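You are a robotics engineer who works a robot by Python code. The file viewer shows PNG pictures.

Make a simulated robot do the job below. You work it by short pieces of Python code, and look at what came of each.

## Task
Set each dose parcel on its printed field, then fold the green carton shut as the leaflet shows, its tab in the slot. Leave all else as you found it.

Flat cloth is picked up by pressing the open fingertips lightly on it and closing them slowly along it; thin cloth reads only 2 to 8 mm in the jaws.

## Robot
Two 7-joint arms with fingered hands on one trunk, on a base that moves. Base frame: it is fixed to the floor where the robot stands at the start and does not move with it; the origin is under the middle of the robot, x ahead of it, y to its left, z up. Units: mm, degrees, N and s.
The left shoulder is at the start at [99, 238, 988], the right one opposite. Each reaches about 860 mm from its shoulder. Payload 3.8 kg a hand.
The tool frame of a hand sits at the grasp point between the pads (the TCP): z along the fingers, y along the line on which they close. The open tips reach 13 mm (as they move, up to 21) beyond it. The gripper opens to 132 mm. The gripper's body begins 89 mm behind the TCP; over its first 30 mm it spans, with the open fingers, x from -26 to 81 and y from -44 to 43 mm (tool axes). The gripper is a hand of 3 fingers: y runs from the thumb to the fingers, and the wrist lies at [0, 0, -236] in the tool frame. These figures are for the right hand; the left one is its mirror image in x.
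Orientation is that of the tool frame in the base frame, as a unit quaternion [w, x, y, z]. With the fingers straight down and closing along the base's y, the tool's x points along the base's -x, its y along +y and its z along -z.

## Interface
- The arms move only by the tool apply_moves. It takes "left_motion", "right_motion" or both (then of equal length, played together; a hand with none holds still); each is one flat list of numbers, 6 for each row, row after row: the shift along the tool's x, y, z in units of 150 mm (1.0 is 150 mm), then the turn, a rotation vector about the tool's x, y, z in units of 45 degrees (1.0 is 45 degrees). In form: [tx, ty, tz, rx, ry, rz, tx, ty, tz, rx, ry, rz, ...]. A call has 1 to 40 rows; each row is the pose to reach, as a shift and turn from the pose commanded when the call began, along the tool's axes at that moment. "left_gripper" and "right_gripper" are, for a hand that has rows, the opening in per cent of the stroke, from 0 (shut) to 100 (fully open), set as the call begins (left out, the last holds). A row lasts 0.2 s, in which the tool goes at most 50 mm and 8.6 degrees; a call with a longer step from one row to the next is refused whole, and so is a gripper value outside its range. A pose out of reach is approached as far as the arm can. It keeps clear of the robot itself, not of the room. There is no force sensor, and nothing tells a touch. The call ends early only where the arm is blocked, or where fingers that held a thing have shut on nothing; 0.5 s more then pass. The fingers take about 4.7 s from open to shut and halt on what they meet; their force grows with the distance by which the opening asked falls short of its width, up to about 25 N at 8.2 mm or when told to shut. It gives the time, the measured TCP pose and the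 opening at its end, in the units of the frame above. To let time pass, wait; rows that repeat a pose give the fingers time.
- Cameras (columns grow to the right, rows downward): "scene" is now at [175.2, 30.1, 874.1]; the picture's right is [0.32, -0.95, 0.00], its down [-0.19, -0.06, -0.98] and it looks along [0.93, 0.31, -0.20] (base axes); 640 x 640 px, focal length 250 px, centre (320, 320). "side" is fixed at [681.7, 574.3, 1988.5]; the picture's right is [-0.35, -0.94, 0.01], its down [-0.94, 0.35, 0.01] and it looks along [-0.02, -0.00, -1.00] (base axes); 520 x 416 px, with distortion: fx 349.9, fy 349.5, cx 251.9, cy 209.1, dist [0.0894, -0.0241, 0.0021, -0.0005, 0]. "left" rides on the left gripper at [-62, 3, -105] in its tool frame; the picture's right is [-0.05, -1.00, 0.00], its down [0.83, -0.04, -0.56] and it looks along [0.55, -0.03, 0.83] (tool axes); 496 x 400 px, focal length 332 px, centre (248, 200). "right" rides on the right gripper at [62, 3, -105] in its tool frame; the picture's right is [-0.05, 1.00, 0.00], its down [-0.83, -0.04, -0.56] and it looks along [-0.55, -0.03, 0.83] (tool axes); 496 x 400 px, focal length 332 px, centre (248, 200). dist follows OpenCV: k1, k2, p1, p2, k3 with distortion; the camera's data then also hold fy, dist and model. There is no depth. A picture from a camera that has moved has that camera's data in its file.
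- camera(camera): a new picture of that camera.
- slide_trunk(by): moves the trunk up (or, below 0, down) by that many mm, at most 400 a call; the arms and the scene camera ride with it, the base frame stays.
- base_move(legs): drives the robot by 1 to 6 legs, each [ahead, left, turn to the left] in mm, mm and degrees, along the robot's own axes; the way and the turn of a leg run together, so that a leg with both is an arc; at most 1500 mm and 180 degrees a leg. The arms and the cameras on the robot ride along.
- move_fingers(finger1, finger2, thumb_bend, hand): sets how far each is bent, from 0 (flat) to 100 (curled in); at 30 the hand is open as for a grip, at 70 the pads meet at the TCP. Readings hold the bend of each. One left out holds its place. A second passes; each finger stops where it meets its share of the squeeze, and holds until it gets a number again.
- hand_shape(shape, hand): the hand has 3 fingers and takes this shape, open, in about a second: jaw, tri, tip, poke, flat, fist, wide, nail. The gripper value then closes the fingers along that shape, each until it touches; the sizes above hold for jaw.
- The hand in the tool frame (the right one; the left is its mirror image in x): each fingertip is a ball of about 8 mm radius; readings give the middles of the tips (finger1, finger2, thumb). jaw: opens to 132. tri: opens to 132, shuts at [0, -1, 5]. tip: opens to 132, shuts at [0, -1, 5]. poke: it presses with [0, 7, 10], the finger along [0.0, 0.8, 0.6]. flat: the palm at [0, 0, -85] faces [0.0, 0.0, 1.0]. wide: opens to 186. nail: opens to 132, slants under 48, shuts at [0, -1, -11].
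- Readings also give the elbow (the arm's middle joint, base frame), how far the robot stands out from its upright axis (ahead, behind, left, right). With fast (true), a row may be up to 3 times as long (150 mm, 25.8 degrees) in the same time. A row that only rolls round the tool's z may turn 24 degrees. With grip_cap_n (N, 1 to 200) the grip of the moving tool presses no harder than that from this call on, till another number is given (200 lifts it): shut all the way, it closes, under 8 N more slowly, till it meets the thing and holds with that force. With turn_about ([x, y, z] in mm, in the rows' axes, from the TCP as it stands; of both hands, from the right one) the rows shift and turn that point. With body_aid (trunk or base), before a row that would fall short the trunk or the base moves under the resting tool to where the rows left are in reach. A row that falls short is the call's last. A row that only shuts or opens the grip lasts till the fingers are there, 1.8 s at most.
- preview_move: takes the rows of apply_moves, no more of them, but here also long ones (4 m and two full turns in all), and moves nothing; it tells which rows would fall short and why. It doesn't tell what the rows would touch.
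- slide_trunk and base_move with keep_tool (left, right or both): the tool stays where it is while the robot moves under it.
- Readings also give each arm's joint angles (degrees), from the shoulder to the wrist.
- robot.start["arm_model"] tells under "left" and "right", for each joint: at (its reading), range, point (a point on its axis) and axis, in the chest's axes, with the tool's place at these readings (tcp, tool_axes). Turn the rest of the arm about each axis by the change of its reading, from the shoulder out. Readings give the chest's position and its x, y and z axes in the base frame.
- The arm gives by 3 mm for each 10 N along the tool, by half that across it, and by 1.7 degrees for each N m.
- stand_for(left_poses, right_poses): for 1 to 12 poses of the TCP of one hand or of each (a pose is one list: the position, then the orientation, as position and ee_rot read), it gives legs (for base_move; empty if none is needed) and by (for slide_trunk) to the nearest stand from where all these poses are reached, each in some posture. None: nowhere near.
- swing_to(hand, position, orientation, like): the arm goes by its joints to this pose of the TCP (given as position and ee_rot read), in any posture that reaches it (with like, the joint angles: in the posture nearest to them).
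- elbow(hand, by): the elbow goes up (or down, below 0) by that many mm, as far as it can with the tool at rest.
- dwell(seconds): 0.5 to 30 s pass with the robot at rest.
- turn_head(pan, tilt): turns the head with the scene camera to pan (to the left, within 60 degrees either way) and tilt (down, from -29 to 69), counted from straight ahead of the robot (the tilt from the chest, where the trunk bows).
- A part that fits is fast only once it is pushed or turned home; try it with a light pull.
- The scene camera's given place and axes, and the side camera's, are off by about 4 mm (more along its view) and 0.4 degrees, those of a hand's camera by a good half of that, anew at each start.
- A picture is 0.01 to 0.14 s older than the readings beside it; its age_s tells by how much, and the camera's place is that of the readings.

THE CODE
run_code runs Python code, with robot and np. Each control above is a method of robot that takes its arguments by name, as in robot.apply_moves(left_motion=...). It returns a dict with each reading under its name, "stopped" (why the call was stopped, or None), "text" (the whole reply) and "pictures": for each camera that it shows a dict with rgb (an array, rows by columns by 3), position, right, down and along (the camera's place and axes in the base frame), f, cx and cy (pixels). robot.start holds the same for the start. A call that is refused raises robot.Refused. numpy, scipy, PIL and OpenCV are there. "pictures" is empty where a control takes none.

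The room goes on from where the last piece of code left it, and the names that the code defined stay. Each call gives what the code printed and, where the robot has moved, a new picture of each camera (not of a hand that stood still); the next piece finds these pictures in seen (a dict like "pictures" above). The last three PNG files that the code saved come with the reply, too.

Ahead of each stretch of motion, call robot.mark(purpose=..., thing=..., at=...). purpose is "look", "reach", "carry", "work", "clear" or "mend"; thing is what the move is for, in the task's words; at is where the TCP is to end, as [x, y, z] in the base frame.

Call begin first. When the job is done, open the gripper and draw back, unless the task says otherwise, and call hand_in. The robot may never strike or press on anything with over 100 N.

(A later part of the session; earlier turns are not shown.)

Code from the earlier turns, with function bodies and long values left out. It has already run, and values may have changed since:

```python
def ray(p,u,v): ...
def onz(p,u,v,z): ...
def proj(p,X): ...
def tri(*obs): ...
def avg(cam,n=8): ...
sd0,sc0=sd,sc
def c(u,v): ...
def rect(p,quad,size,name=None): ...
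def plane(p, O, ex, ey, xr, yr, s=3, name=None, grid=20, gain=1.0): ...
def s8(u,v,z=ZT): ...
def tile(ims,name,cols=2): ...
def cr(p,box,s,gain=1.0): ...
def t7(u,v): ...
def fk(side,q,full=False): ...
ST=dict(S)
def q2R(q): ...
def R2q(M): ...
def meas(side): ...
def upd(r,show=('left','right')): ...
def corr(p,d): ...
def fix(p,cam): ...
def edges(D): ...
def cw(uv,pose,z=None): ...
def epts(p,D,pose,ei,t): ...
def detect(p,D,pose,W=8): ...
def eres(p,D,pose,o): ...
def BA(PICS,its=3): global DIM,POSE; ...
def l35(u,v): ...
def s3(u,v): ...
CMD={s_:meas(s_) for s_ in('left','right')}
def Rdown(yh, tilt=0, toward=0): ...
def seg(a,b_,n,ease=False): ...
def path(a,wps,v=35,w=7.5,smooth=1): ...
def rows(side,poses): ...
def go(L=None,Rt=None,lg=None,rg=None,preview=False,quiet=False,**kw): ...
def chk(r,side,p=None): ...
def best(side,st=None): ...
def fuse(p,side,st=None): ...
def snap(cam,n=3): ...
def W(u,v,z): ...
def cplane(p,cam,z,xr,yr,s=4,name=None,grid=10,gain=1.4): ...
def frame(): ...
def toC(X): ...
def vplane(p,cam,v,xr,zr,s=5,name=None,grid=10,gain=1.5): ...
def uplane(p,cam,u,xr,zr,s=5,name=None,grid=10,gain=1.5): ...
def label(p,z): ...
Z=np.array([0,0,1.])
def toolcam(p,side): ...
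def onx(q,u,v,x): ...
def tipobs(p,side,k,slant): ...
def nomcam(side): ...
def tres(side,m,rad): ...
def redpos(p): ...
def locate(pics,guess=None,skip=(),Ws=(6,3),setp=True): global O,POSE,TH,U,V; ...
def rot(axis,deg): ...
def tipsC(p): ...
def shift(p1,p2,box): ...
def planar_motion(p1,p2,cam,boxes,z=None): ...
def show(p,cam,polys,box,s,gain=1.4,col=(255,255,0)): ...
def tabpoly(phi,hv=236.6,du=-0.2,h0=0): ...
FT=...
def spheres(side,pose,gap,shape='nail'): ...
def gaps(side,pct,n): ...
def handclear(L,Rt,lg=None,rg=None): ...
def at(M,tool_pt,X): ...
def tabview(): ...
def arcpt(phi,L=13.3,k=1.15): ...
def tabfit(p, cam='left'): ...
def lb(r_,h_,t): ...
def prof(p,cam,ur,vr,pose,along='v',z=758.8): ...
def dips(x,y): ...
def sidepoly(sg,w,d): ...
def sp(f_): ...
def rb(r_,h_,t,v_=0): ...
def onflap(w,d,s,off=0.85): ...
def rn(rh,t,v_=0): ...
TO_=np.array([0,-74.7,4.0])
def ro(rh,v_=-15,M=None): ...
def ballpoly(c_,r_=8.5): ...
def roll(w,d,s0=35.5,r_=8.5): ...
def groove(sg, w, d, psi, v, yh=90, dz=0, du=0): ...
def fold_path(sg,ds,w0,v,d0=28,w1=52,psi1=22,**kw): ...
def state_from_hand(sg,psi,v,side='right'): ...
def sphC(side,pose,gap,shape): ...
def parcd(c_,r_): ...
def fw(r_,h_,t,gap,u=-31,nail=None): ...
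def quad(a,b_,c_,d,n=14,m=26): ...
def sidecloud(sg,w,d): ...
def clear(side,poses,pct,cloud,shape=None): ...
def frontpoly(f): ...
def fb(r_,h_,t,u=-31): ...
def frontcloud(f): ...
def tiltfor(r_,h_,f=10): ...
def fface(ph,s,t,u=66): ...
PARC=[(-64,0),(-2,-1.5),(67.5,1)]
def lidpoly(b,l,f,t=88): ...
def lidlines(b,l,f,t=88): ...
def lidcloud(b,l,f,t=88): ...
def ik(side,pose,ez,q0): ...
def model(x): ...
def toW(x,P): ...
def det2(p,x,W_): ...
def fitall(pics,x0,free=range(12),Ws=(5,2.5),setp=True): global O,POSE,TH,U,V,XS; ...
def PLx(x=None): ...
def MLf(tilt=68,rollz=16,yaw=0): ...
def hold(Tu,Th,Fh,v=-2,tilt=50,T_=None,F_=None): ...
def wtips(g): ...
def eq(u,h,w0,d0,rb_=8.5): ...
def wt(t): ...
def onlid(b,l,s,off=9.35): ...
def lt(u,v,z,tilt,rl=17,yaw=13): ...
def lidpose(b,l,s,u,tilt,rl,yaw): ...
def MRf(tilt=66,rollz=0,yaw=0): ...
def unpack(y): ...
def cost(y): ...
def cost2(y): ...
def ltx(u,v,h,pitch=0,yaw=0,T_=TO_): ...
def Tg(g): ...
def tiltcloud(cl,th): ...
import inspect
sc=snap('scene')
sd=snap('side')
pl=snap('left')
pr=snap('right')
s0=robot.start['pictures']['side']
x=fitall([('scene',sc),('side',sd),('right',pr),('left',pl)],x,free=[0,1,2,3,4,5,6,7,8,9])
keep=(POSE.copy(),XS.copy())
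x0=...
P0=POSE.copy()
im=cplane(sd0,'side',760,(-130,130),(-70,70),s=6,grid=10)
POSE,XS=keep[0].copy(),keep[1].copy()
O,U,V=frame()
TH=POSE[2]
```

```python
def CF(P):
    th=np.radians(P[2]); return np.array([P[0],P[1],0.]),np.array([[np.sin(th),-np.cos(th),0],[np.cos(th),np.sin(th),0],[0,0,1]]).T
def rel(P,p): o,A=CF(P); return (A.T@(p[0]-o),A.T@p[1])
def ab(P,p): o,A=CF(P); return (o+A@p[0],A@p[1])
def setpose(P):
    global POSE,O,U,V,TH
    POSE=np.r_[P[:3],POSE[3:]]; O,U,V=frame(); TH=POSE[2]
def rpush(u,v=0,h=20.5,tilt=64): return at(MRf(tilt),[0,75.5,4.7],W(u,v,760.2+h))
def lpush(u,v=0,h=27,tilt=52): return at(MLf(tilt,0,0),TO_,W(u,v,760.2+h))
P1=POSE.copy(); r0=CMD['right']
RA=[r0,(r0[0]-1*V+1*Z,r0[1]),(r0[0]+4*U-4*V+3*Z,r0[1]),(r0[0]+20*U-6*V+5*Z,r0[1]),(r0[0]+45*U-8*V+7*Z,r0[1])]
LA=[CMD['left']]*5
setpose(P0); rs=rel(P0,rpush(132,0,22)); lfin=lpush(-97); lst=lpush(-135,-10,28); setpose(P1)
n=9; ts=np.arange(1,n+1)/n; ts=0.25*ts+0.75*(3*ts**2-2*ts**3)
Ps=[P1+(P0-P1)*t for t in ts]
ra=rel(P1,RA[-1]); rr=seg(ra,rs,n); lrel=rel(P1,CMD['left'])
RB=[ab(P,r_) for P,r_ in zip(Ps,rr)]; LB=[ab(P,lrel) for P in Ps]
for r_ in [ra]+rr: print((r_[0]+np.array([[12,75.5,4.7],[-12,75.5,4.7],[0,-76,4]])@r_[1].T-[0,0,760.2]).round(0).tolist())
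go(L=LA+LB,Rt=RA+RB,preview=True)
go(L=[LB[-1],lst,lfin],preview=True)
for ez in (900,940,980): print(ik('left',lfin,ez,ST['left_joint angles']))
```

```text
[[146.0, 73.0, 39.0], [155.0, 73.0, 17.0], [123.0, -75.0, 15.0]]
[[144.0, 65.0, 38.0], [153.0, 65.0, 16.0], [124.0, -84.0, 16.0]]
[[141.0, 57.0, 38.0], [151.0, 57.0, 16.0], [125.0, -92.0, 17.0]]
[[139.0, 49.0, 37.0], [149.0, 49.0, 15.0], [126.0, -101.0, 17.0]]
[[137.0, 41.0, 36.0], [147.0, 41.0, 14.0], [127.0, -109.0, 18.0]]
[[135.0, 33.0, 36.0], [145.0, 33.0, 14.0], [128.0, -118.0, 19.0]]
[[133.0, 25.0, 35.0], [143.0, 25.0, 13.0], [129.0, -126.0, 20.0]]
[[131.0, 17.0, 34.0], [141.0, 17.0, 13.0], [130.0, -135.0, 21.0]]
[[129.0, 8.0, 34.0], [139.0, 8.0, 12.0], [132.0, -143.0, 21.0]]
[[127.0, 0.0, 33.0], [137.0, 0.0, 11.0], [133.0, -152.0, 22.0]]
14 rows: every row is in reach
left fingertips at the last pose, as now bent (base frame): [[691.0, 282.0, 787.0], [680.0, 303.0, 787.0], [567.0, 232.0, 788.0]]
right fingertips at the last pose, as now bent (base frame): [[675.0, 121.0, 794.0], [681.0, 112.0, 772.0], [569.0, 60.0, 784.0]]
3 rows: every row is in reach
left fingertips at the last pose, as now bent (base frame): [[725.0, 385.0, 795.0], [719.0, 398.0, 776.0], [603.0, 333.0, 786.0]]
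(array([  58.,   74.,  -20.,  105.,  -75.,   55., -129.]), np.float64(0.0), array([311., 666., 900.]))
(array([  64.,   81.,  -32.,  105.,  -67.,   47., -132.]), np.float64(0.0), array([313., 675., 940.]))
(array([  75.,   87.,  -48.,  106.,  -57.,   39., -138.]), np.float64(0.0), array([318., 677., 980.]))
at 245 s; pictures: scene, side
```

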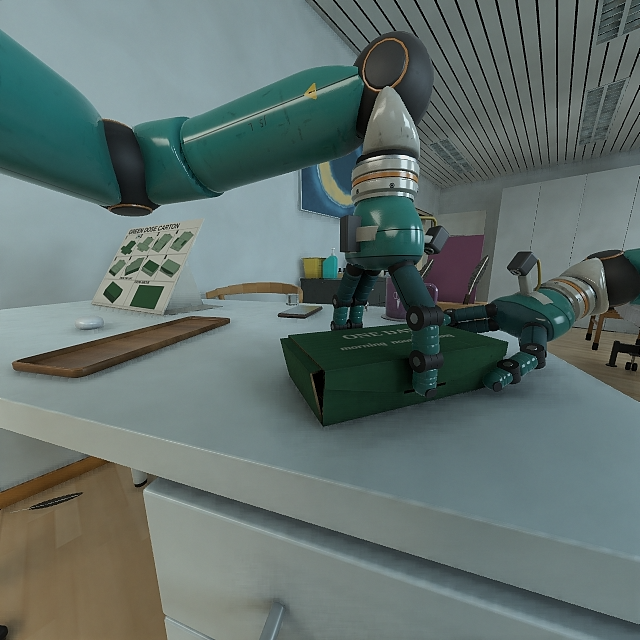

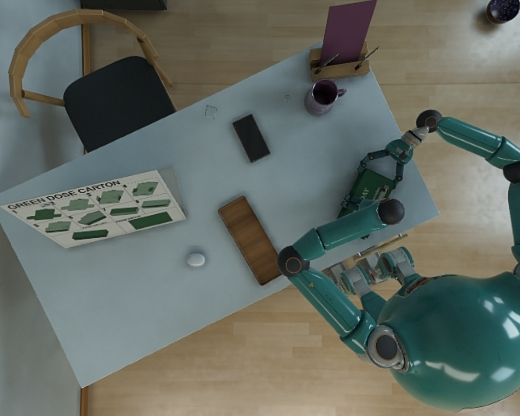

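```python
robot.mark(purpose='reach',thing='green carton',at=CMD['left'][0].round(0).tolist())
go(L=LA,Rt=RA,lg=78,rg=72,grip_cap_n=8)
sc=snap('scene'); sd=snap('side'); pl=snap('left'); pr=snap('right')
print(tipsC(pl),tipsC(pr))
tile([show(sc,'scene',PLx(),np.array((265,305,525,440)),7,2.0)],'a.png',cols=1)
tile([show(pr,'right',PLx(),np.array((0,0,496,400)),1.9,1.5),show(pl,'left',PLx(),np.array((0,0,496,400)),1.9,1.5)],'b.png')
```

```text
left [534.3, 219.6, 792.4] [0.004, 0.389, 0.921, -0.002] gap 106.0 tips [[-12.4, 61.7, 4.7], [12.2, 61.7, 5.2], [-0.7, -61.5, 4.3]] q [110.8, 51.0, -64.0, 116.7, -89.4, 96.9, -49.1]
right [644.1, 101.5, 784.3] [-0.47, 0.377, 0.742, 0.295] gap 132.3 tips [[12.2, 75.9, 5.5], [-12.4, 74.9, 4.8], [0.0, -76.6, 3.4]] q [91.6, 53.1, -56.8, 66.0, 142.7, -84.7, -8.3]
  err left [ 1.5 -0.2 -0.3] [-0.4 -0.3 -0.1] t 246.8
  err right [-2.7 -0.8  0.9] [-0.2  0.1 -0.2] t 246.8
[[-10.   59.9 787.4]
 [-34.5  59.8 786.7]
 [-21.  -63.4 787.7]] [[143.9  71.7 799.6]
 [154.   70.7 777.2]
 [121.9 -77.9 776.6]]
at 247 s; pictures: scene, right, left, side, a.png, b.png
```

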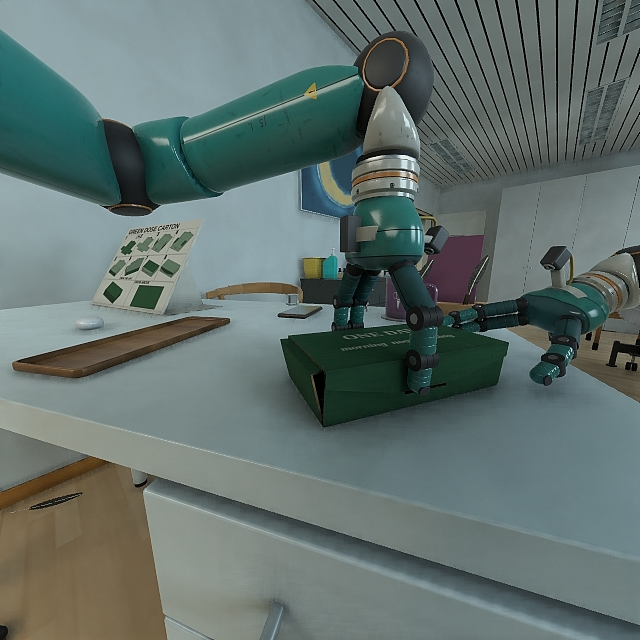

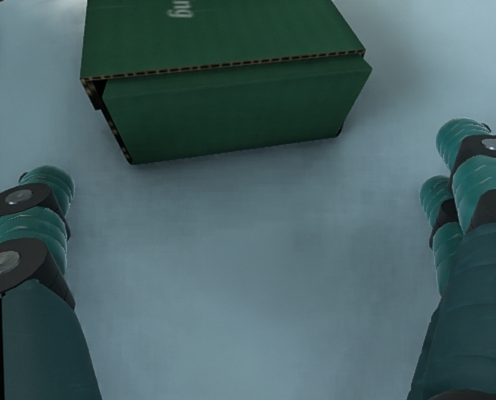

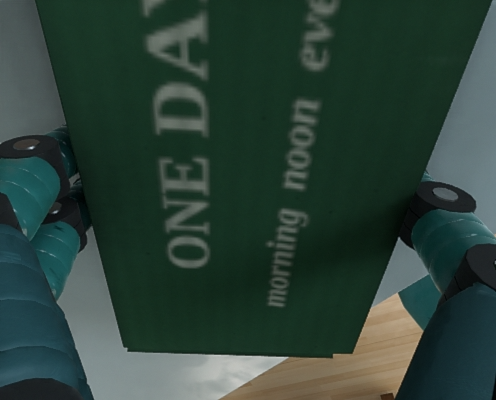

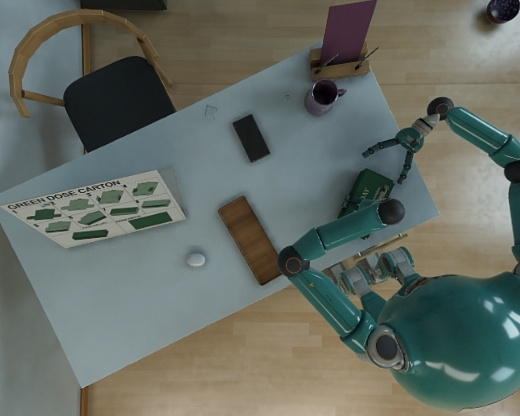

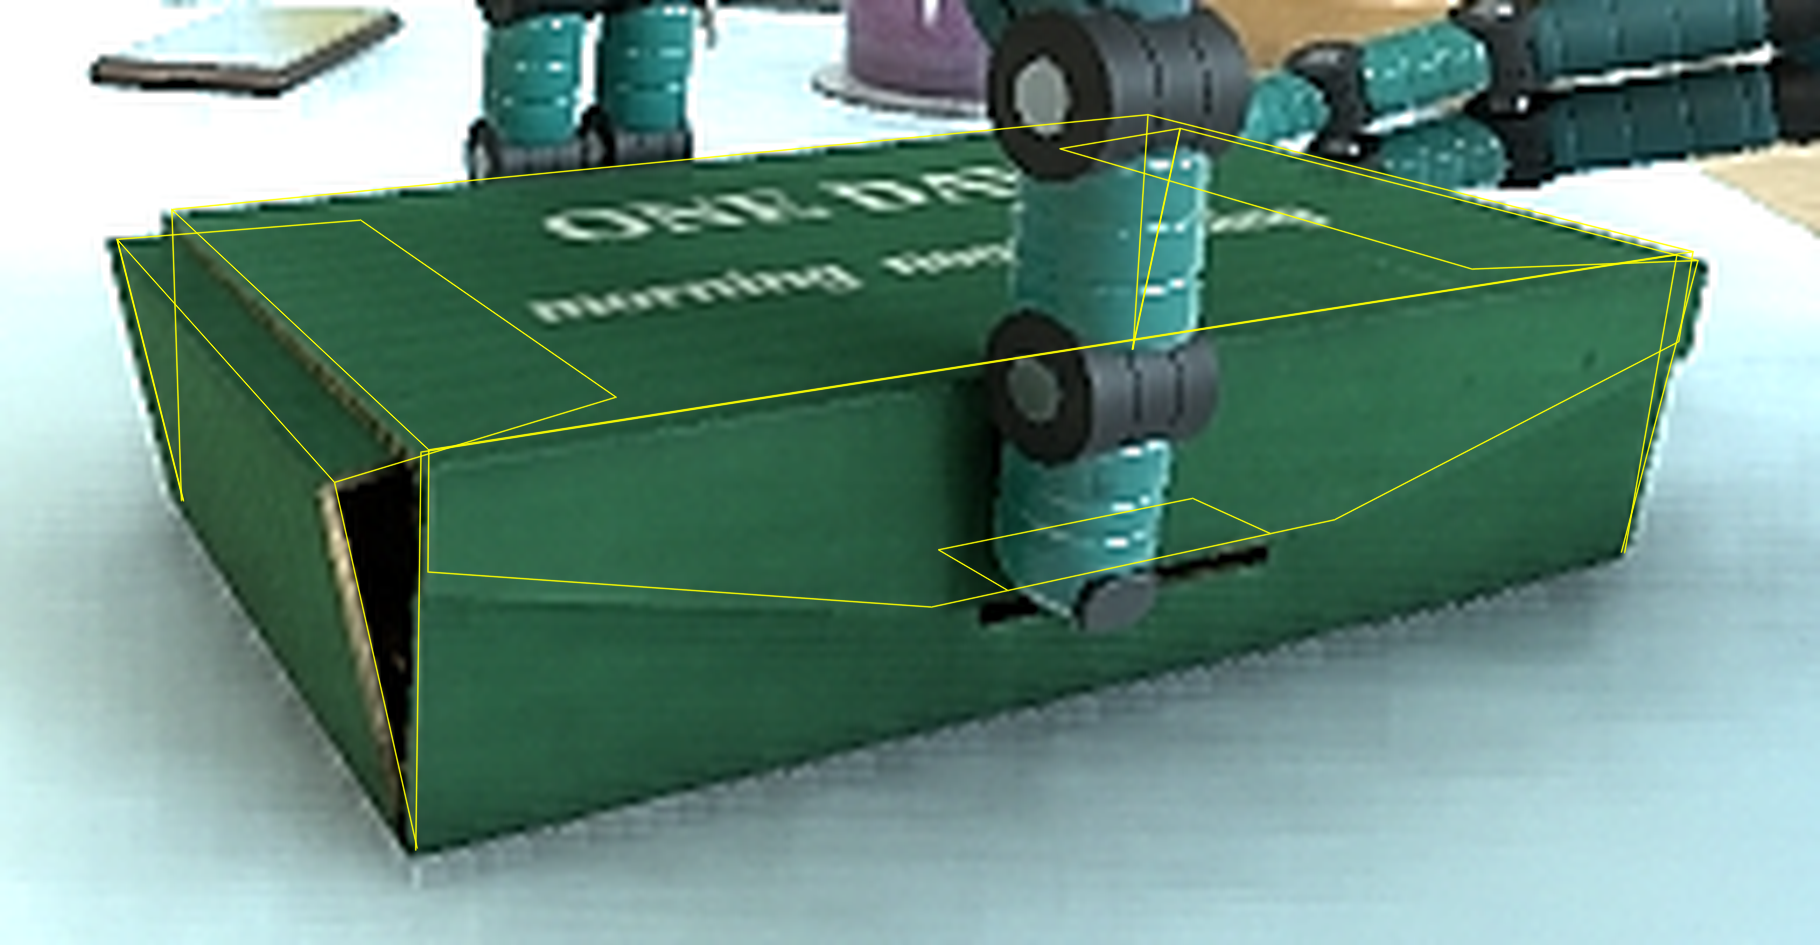

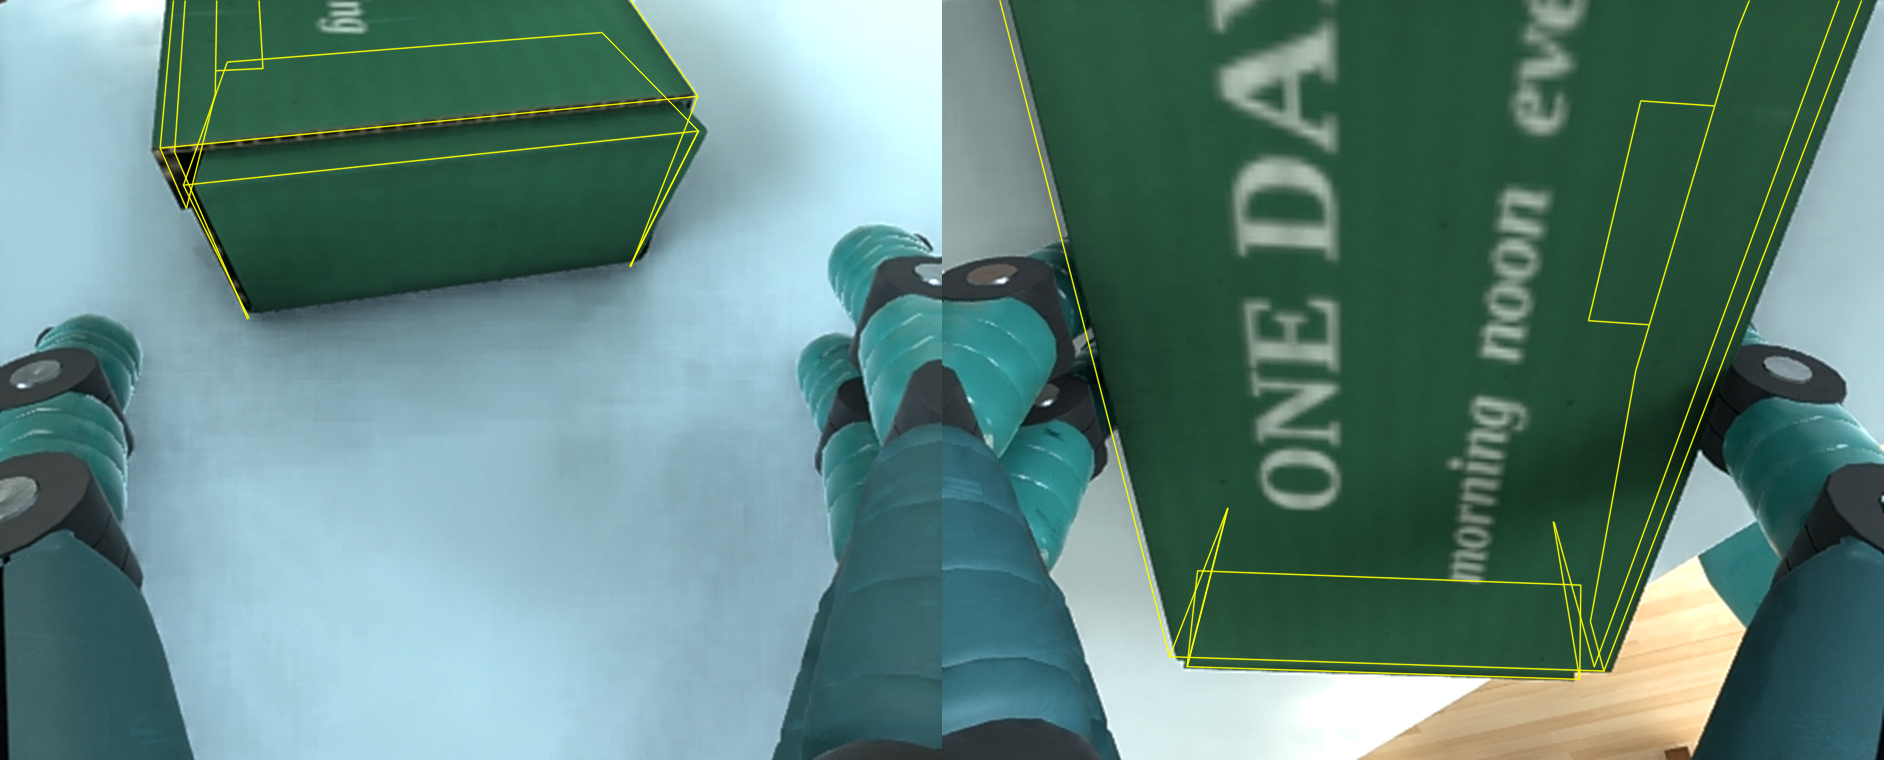

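```python
robot.mark(purpose='carry',thing='green carton',at=LB[-1][0].round(0).tolist())
go(L=LB,Rt=RB)
setpose(P0); XS[:3]=P0[:3]
sc=snap('scene'); sd=snap('side'); pl=snap('left'); pr=snap('right')
print(tipsC(pl),tipsC(pr))
def sbox(p,m=14):
    q=proj(fix(p,'scene'),np.array([W(u,v,z) for u in(-125,125) for v in(-56,52) for z in(758,812)])); return np.r_[q.min(0)-m,q.max(0)+m].astype(int)
b=sbox(sc); print(b)
tile([show(sc,'scene',PLx(),b,7,2.0)],'a.png',cols=1)
tile([show(pr,'right',PLx(),np.array((0,0,496,400)),1.9,1.5),show(pl,'left',PLx(),np.array((0,0,496,400)),1.9,1.5)],'b.png')
```

```text
left [625.2, 263.1, 792.2] [0.001, 0.522, 0.853, 0.0] gap 105.5 tips [[-12.0, 59.7, 5.1], [11.5, 59.7, 5.5], [-0.7, -61.5, 4.3]] q [110.4, 53.1, -63.7, 98.7, -91.0, 96.8, -86.4]
right [631.5, 87.2, 785.5] [-0.452, 0.445, 0.72, 0.28] gap 132.3 tips [[12.2, 75.9, 5.5], [-12.4, 74.9, 4.8], [0.0, -76.6, 3.4]] q [88.8, 60.5, -56.5, 78.2, 141.6, -76.2, 1.6]
  err left [-0.7 -0.1 -0.5] [-0.1 -0.1 -0. ] t 249.0
  err right [-0.6 -0.6  1.2] [ 0.3  0.1 -0.2] t 249.0
[[-11.6  57.5 787.3]
 [-35.1  57.4 786.8]
 [-22.1 -63.7 788. ]] [[ 125.4   -0.6  794.2]
 [ 136.7   -1.6  772.3]
 [ 132.1 -153.1  783.9]]
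[269 296 495 384]
at 249 s; pictures: scene, right, left, side, a.png, b.png
```

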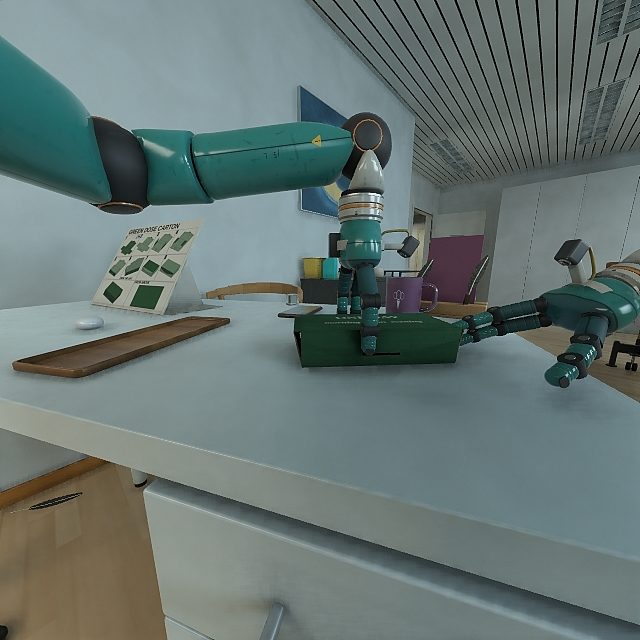

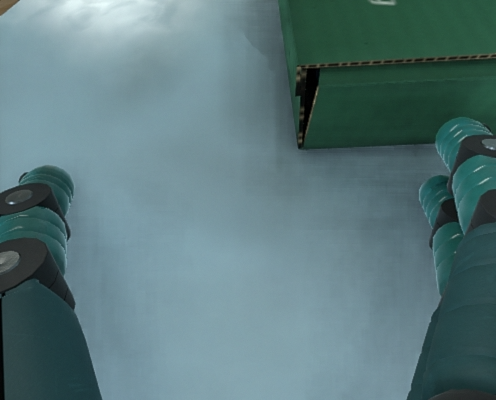

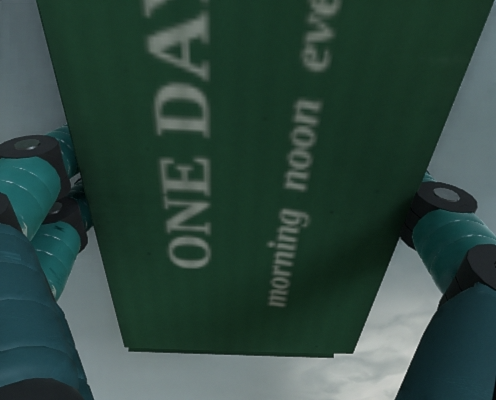

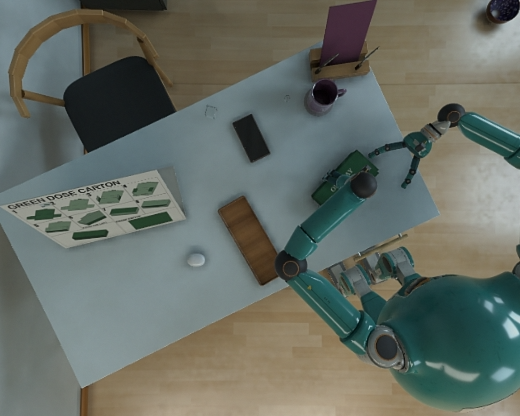

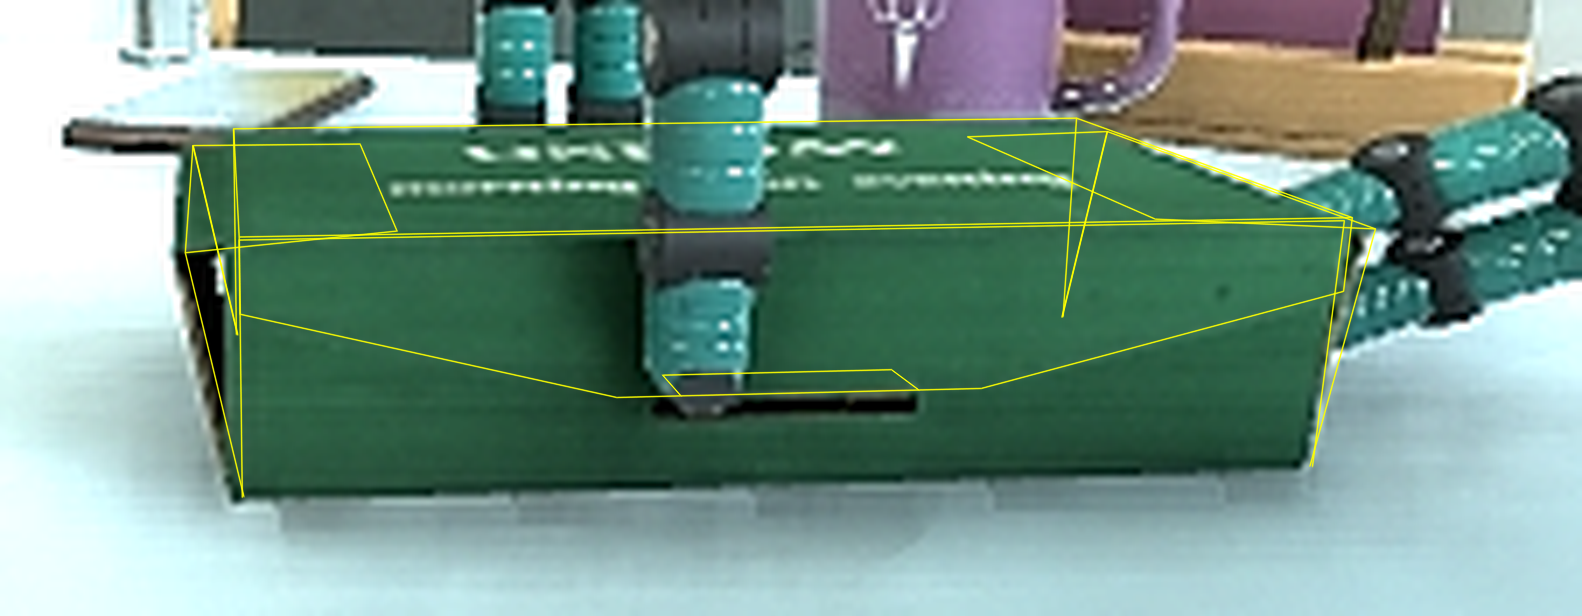

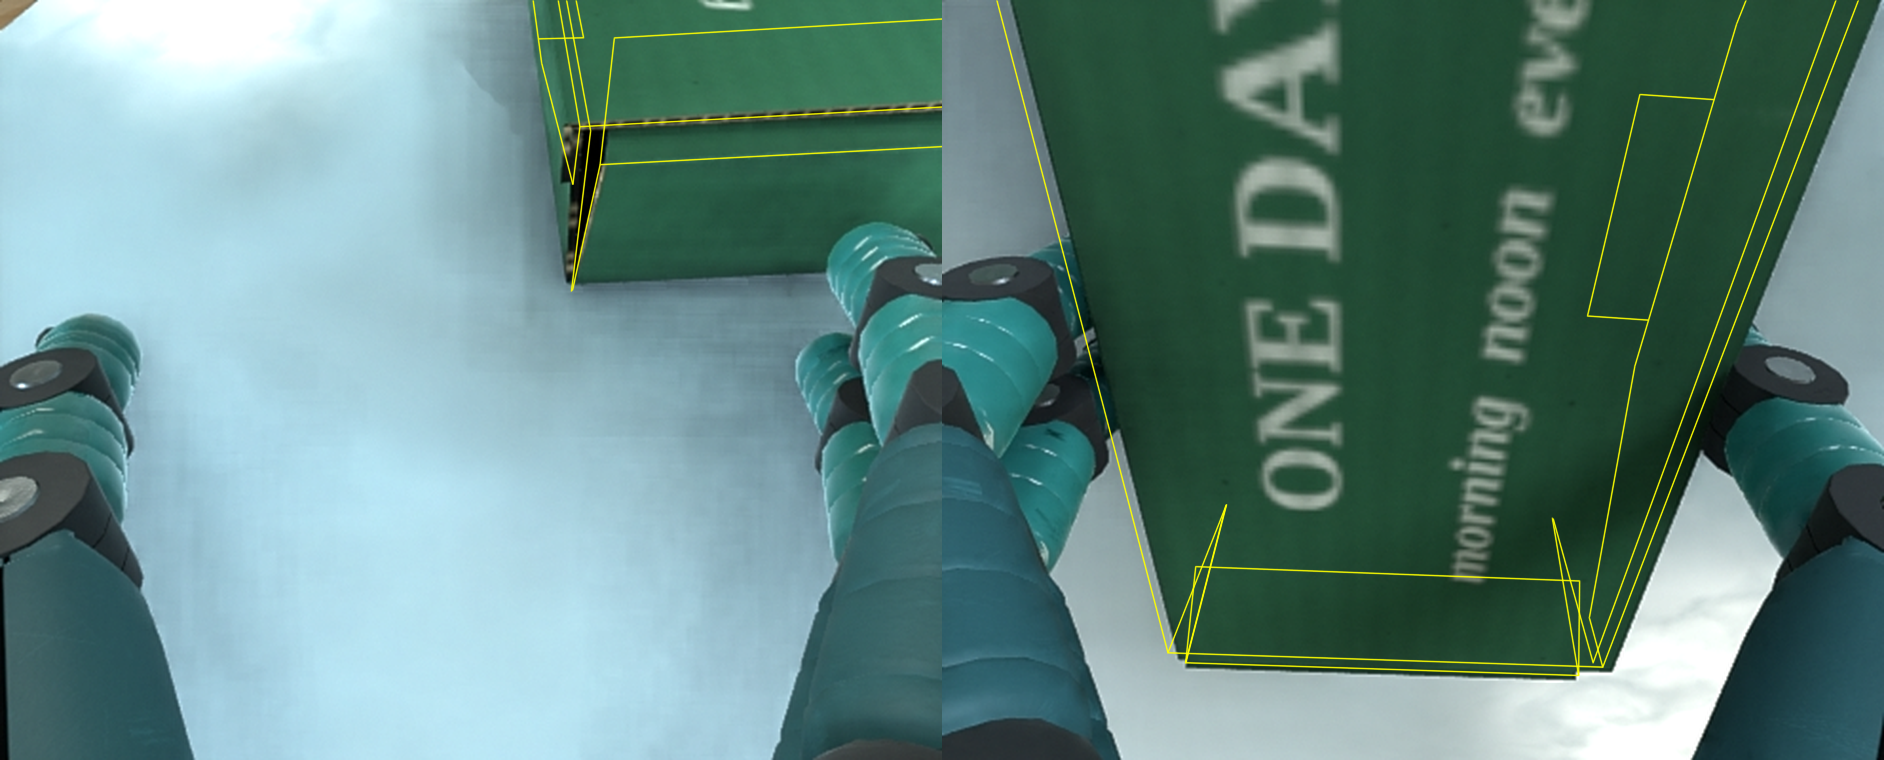

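```python
from scipy.interpolate import PchipInterpolator as PI
l0=CMD['left']; t0=toC(l0[0]+l0[1]@TO_); t0[2]-=760.2; print(t0)
K=np.array([[*t0,0],[t0[0]-5,t0[1],32,2],[-50,t0[1],45,14],[-100,-74,50,29],[-131,-50,42,42],[-134,-16,30,50],[-124,-3,27,52]])
tt=[0,1.5,3.5,5.5,7.5,9.3,11]
Q=PI(tt,K)(np.arange(1,12))
LC=[l0]+[lpush(*q) for q in Q]
cloud=np.r_[lidcloud(90,90,90),frontcloud(87),sidecloud(-1,78,100),sidecloud(1,80,98)]
clear('left',LC,100,cloud)
go(L=LC,preview=True)
```

```text
[-22.7 -76.9  28.5]
0: p16 c-3.2thmT z21 | 1: p19 c-0.5thmT z22 | 2: p22 c3.4thmT z26 | 3: p26 c8.0thd z32 | 4: p31 c11.4thd z35 | 5: p35 c10.6thd z37 | 6: p40 c8.6thdT z35 | 7: p42 c8.3thdT z30 | 8: p39 c12.6thdT z23 | 9: p38 c15.7thdT z15 | 10: p36 c14.3thdT z11 | 11: p28 c6.8thdT z10
12 rows: every row is in reach
left fingertips at the last pose, as now bent (base frame): [[705.0, 405.0, 795.0], [699.0, 418.0, 776.0], [593.0, 358.0, 786.0]]
at 249 s; pictures: scene, side
```

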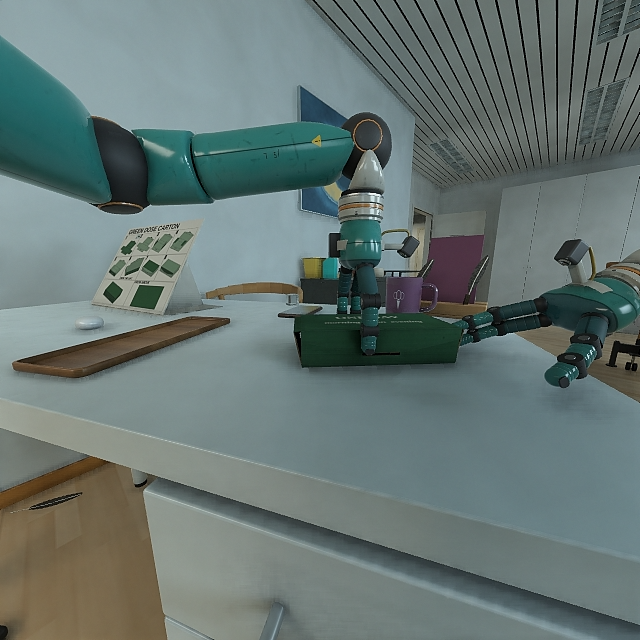

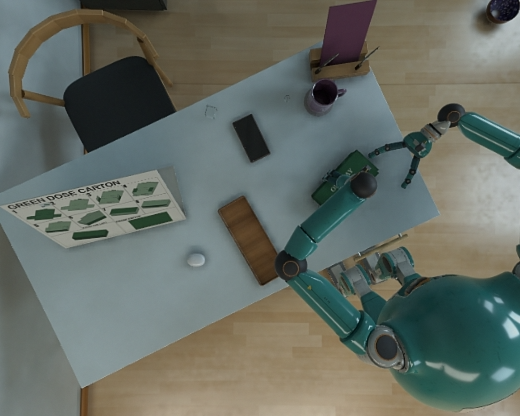

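```python
robot.mark(purpose='reach',thing='green carton (left end wall)',at=LC[-1][0].round(0).tolist())
go(L=[l0]+LC,lg=100,grip_cap_n=16)
sc=snap('scene'); sd=snap('side'); pl=snap('left'); pr=snap('right')
print(tipsC(pl),tipsC(pr),ST['left_elbow'])
b=sbox(sc)
tile([show(sc,'scene',PLx(),b,7,2.0),cr(sc,tuple(b),7,2.0)],'a.png',cols=1)
tile([show(pr,'right',PLx(),np.array((0,0,496,400)),1.9,1.5),show(pl,'left',PLx(),np.array((0,0,496,400)),1.9,1.5)],'b.png')
```

```text
left [648.2, 388.4, 790.2] [0.372, 0.474, 0.763, -0.232] gap 132.2 tips [[-12.7, 74.0, 5.2], [11.8, 74.4, 5.7], [0.6, -74.9, 4.0]] q [65.3, 88.6, -38.5, 105.5, -54.9, 42.2, -141.9]
  err left [ 2.9 -0.9  0.5] [-0.1  0.1 -0.4] t 252.8
[[-112.5  148.2  796.5]
 [-127.1  148.6  776.9]
 [-122.6   -0.7  787. ]] [[ 125.7   -0.4  793.4]
 [ 137.1   -1.4  771.6]
 [ 132.4 -152.9  783.3]] [296.9, 682.7, 974.9]
at 253 s; pictures: scene, left, side, a.png, b.png
```

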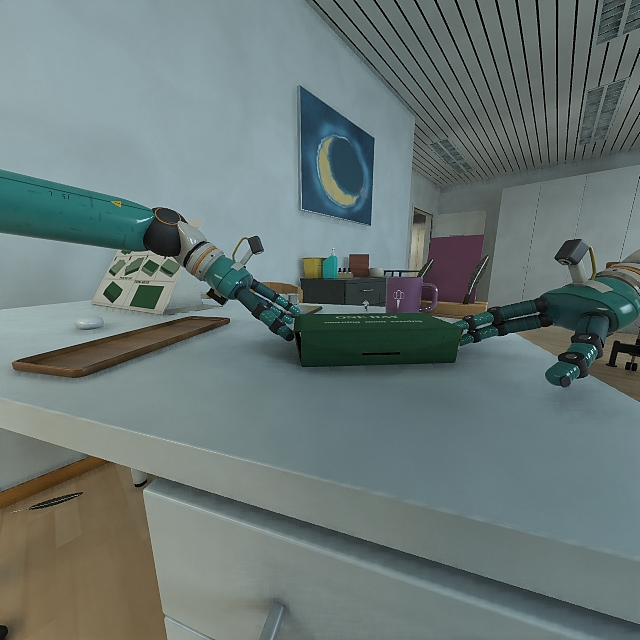

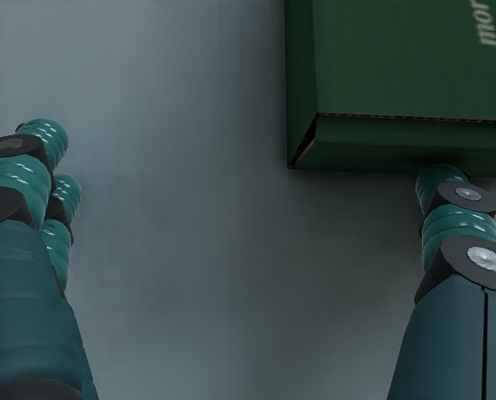

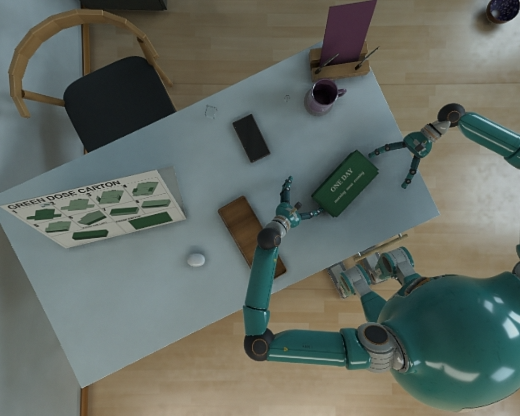

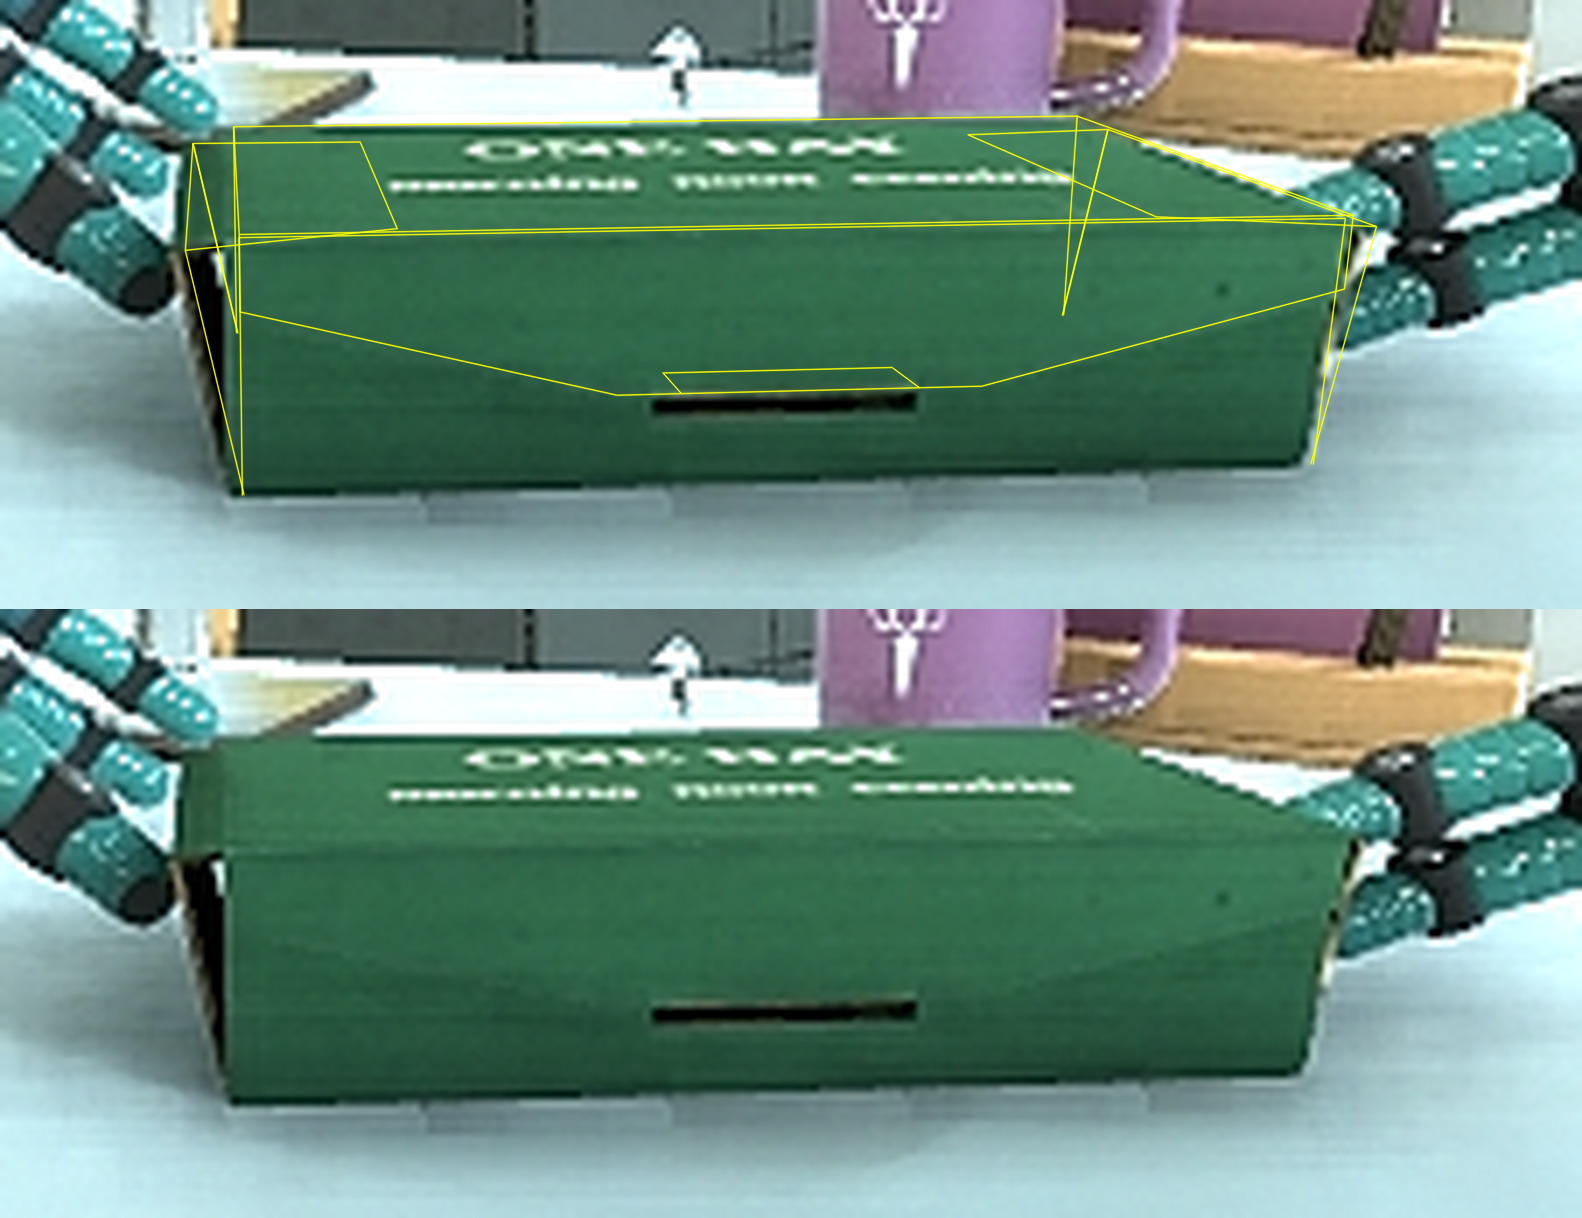

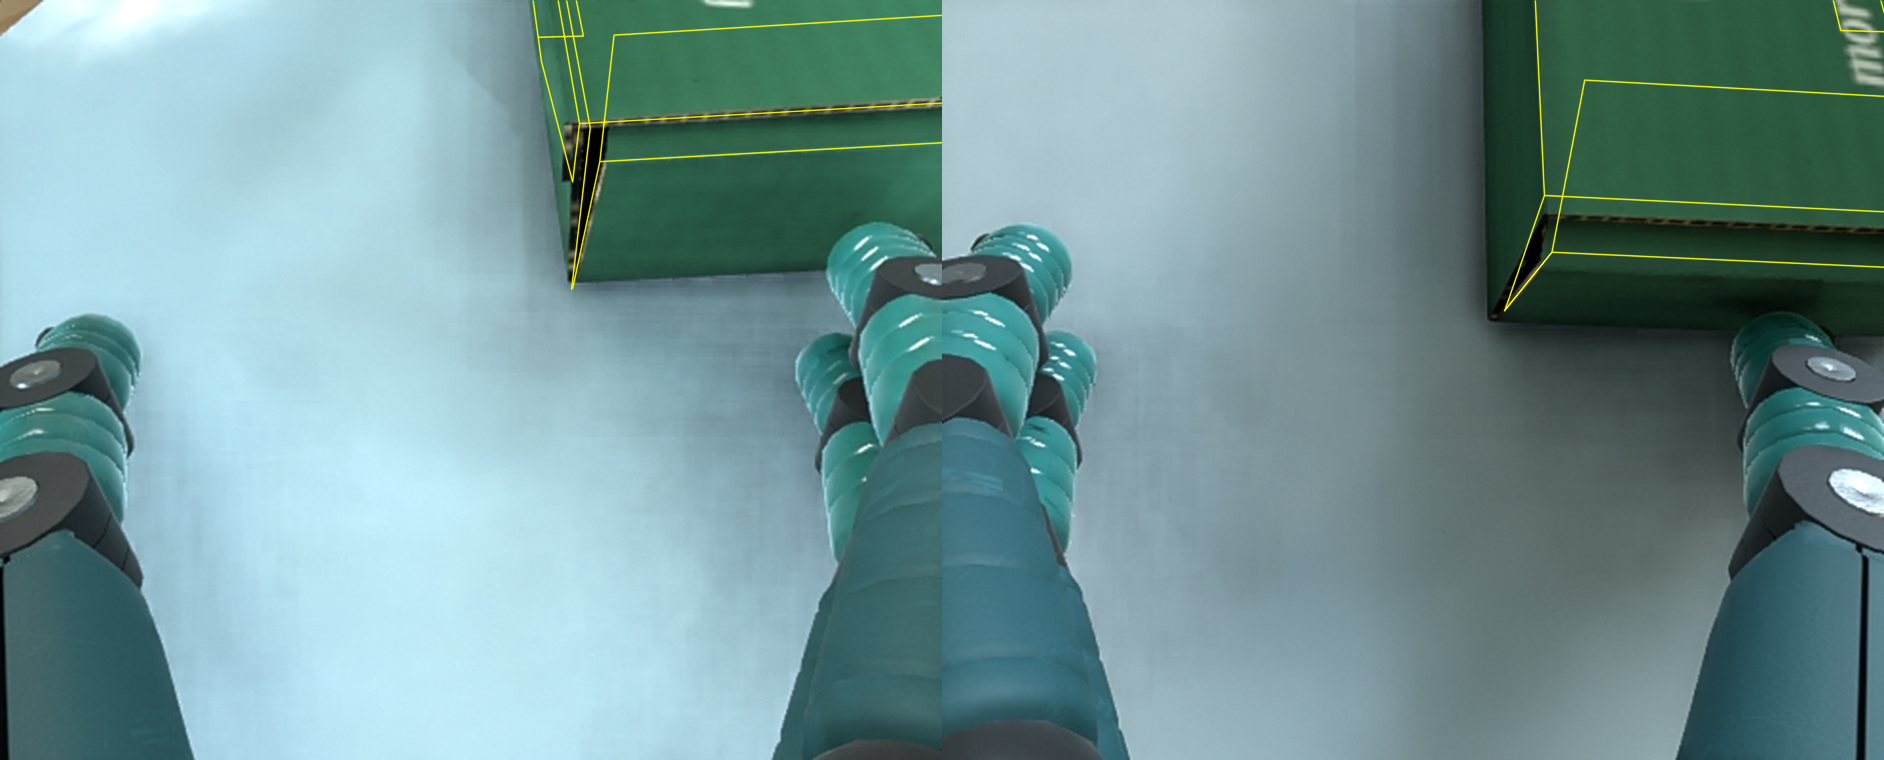

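```python
def pt(p,cam,x,y,z,s=1.9): return toC(onz(fix(p,cam),x/s,y/s,z)).round(1)
print('L lid',pt(pl,'left',606,214,809.4),pt(pl,'left',938,228,809.4),'bottom',pt(pl,'left',560,321,758.3),pt(pl,'left',780,331,758.3))
print('R lid',pt(pr,'right',570,122,809.4),pt(pr,'right',938,99,809.4),'bottom',pt(pr,'right',585,282,758.3),pt(pr,'right',815,271,758.3))
print(toC(fix(pl,'left')['position']),toC(fix(pr,'right')['position']))
tile([cr(pl,(270,80,496,220),8,2.5)],'a.png',cols=1); tile([cr(pr,(270,40,496,180),8,1.8)],'b.png',cols=1)
plA,prA,scA=pl,pr,sc
```

```text
L lid [-106.4   51.7  809.4] [-106.    -8.5  809.4] bottom [-104.4   50.8  758.3] [-104.6   -6.1  758.3]
R lid [102.5 -55.3 809.4] [102.   11.9 809.4] bottom [ 99.1 -46.6 758.3] [ 99.3  11.8 758.3]
[-170.    78.   904.5] [202.5 -72.7 886.5]
at 253 s; pictures: a.png, b.png
```

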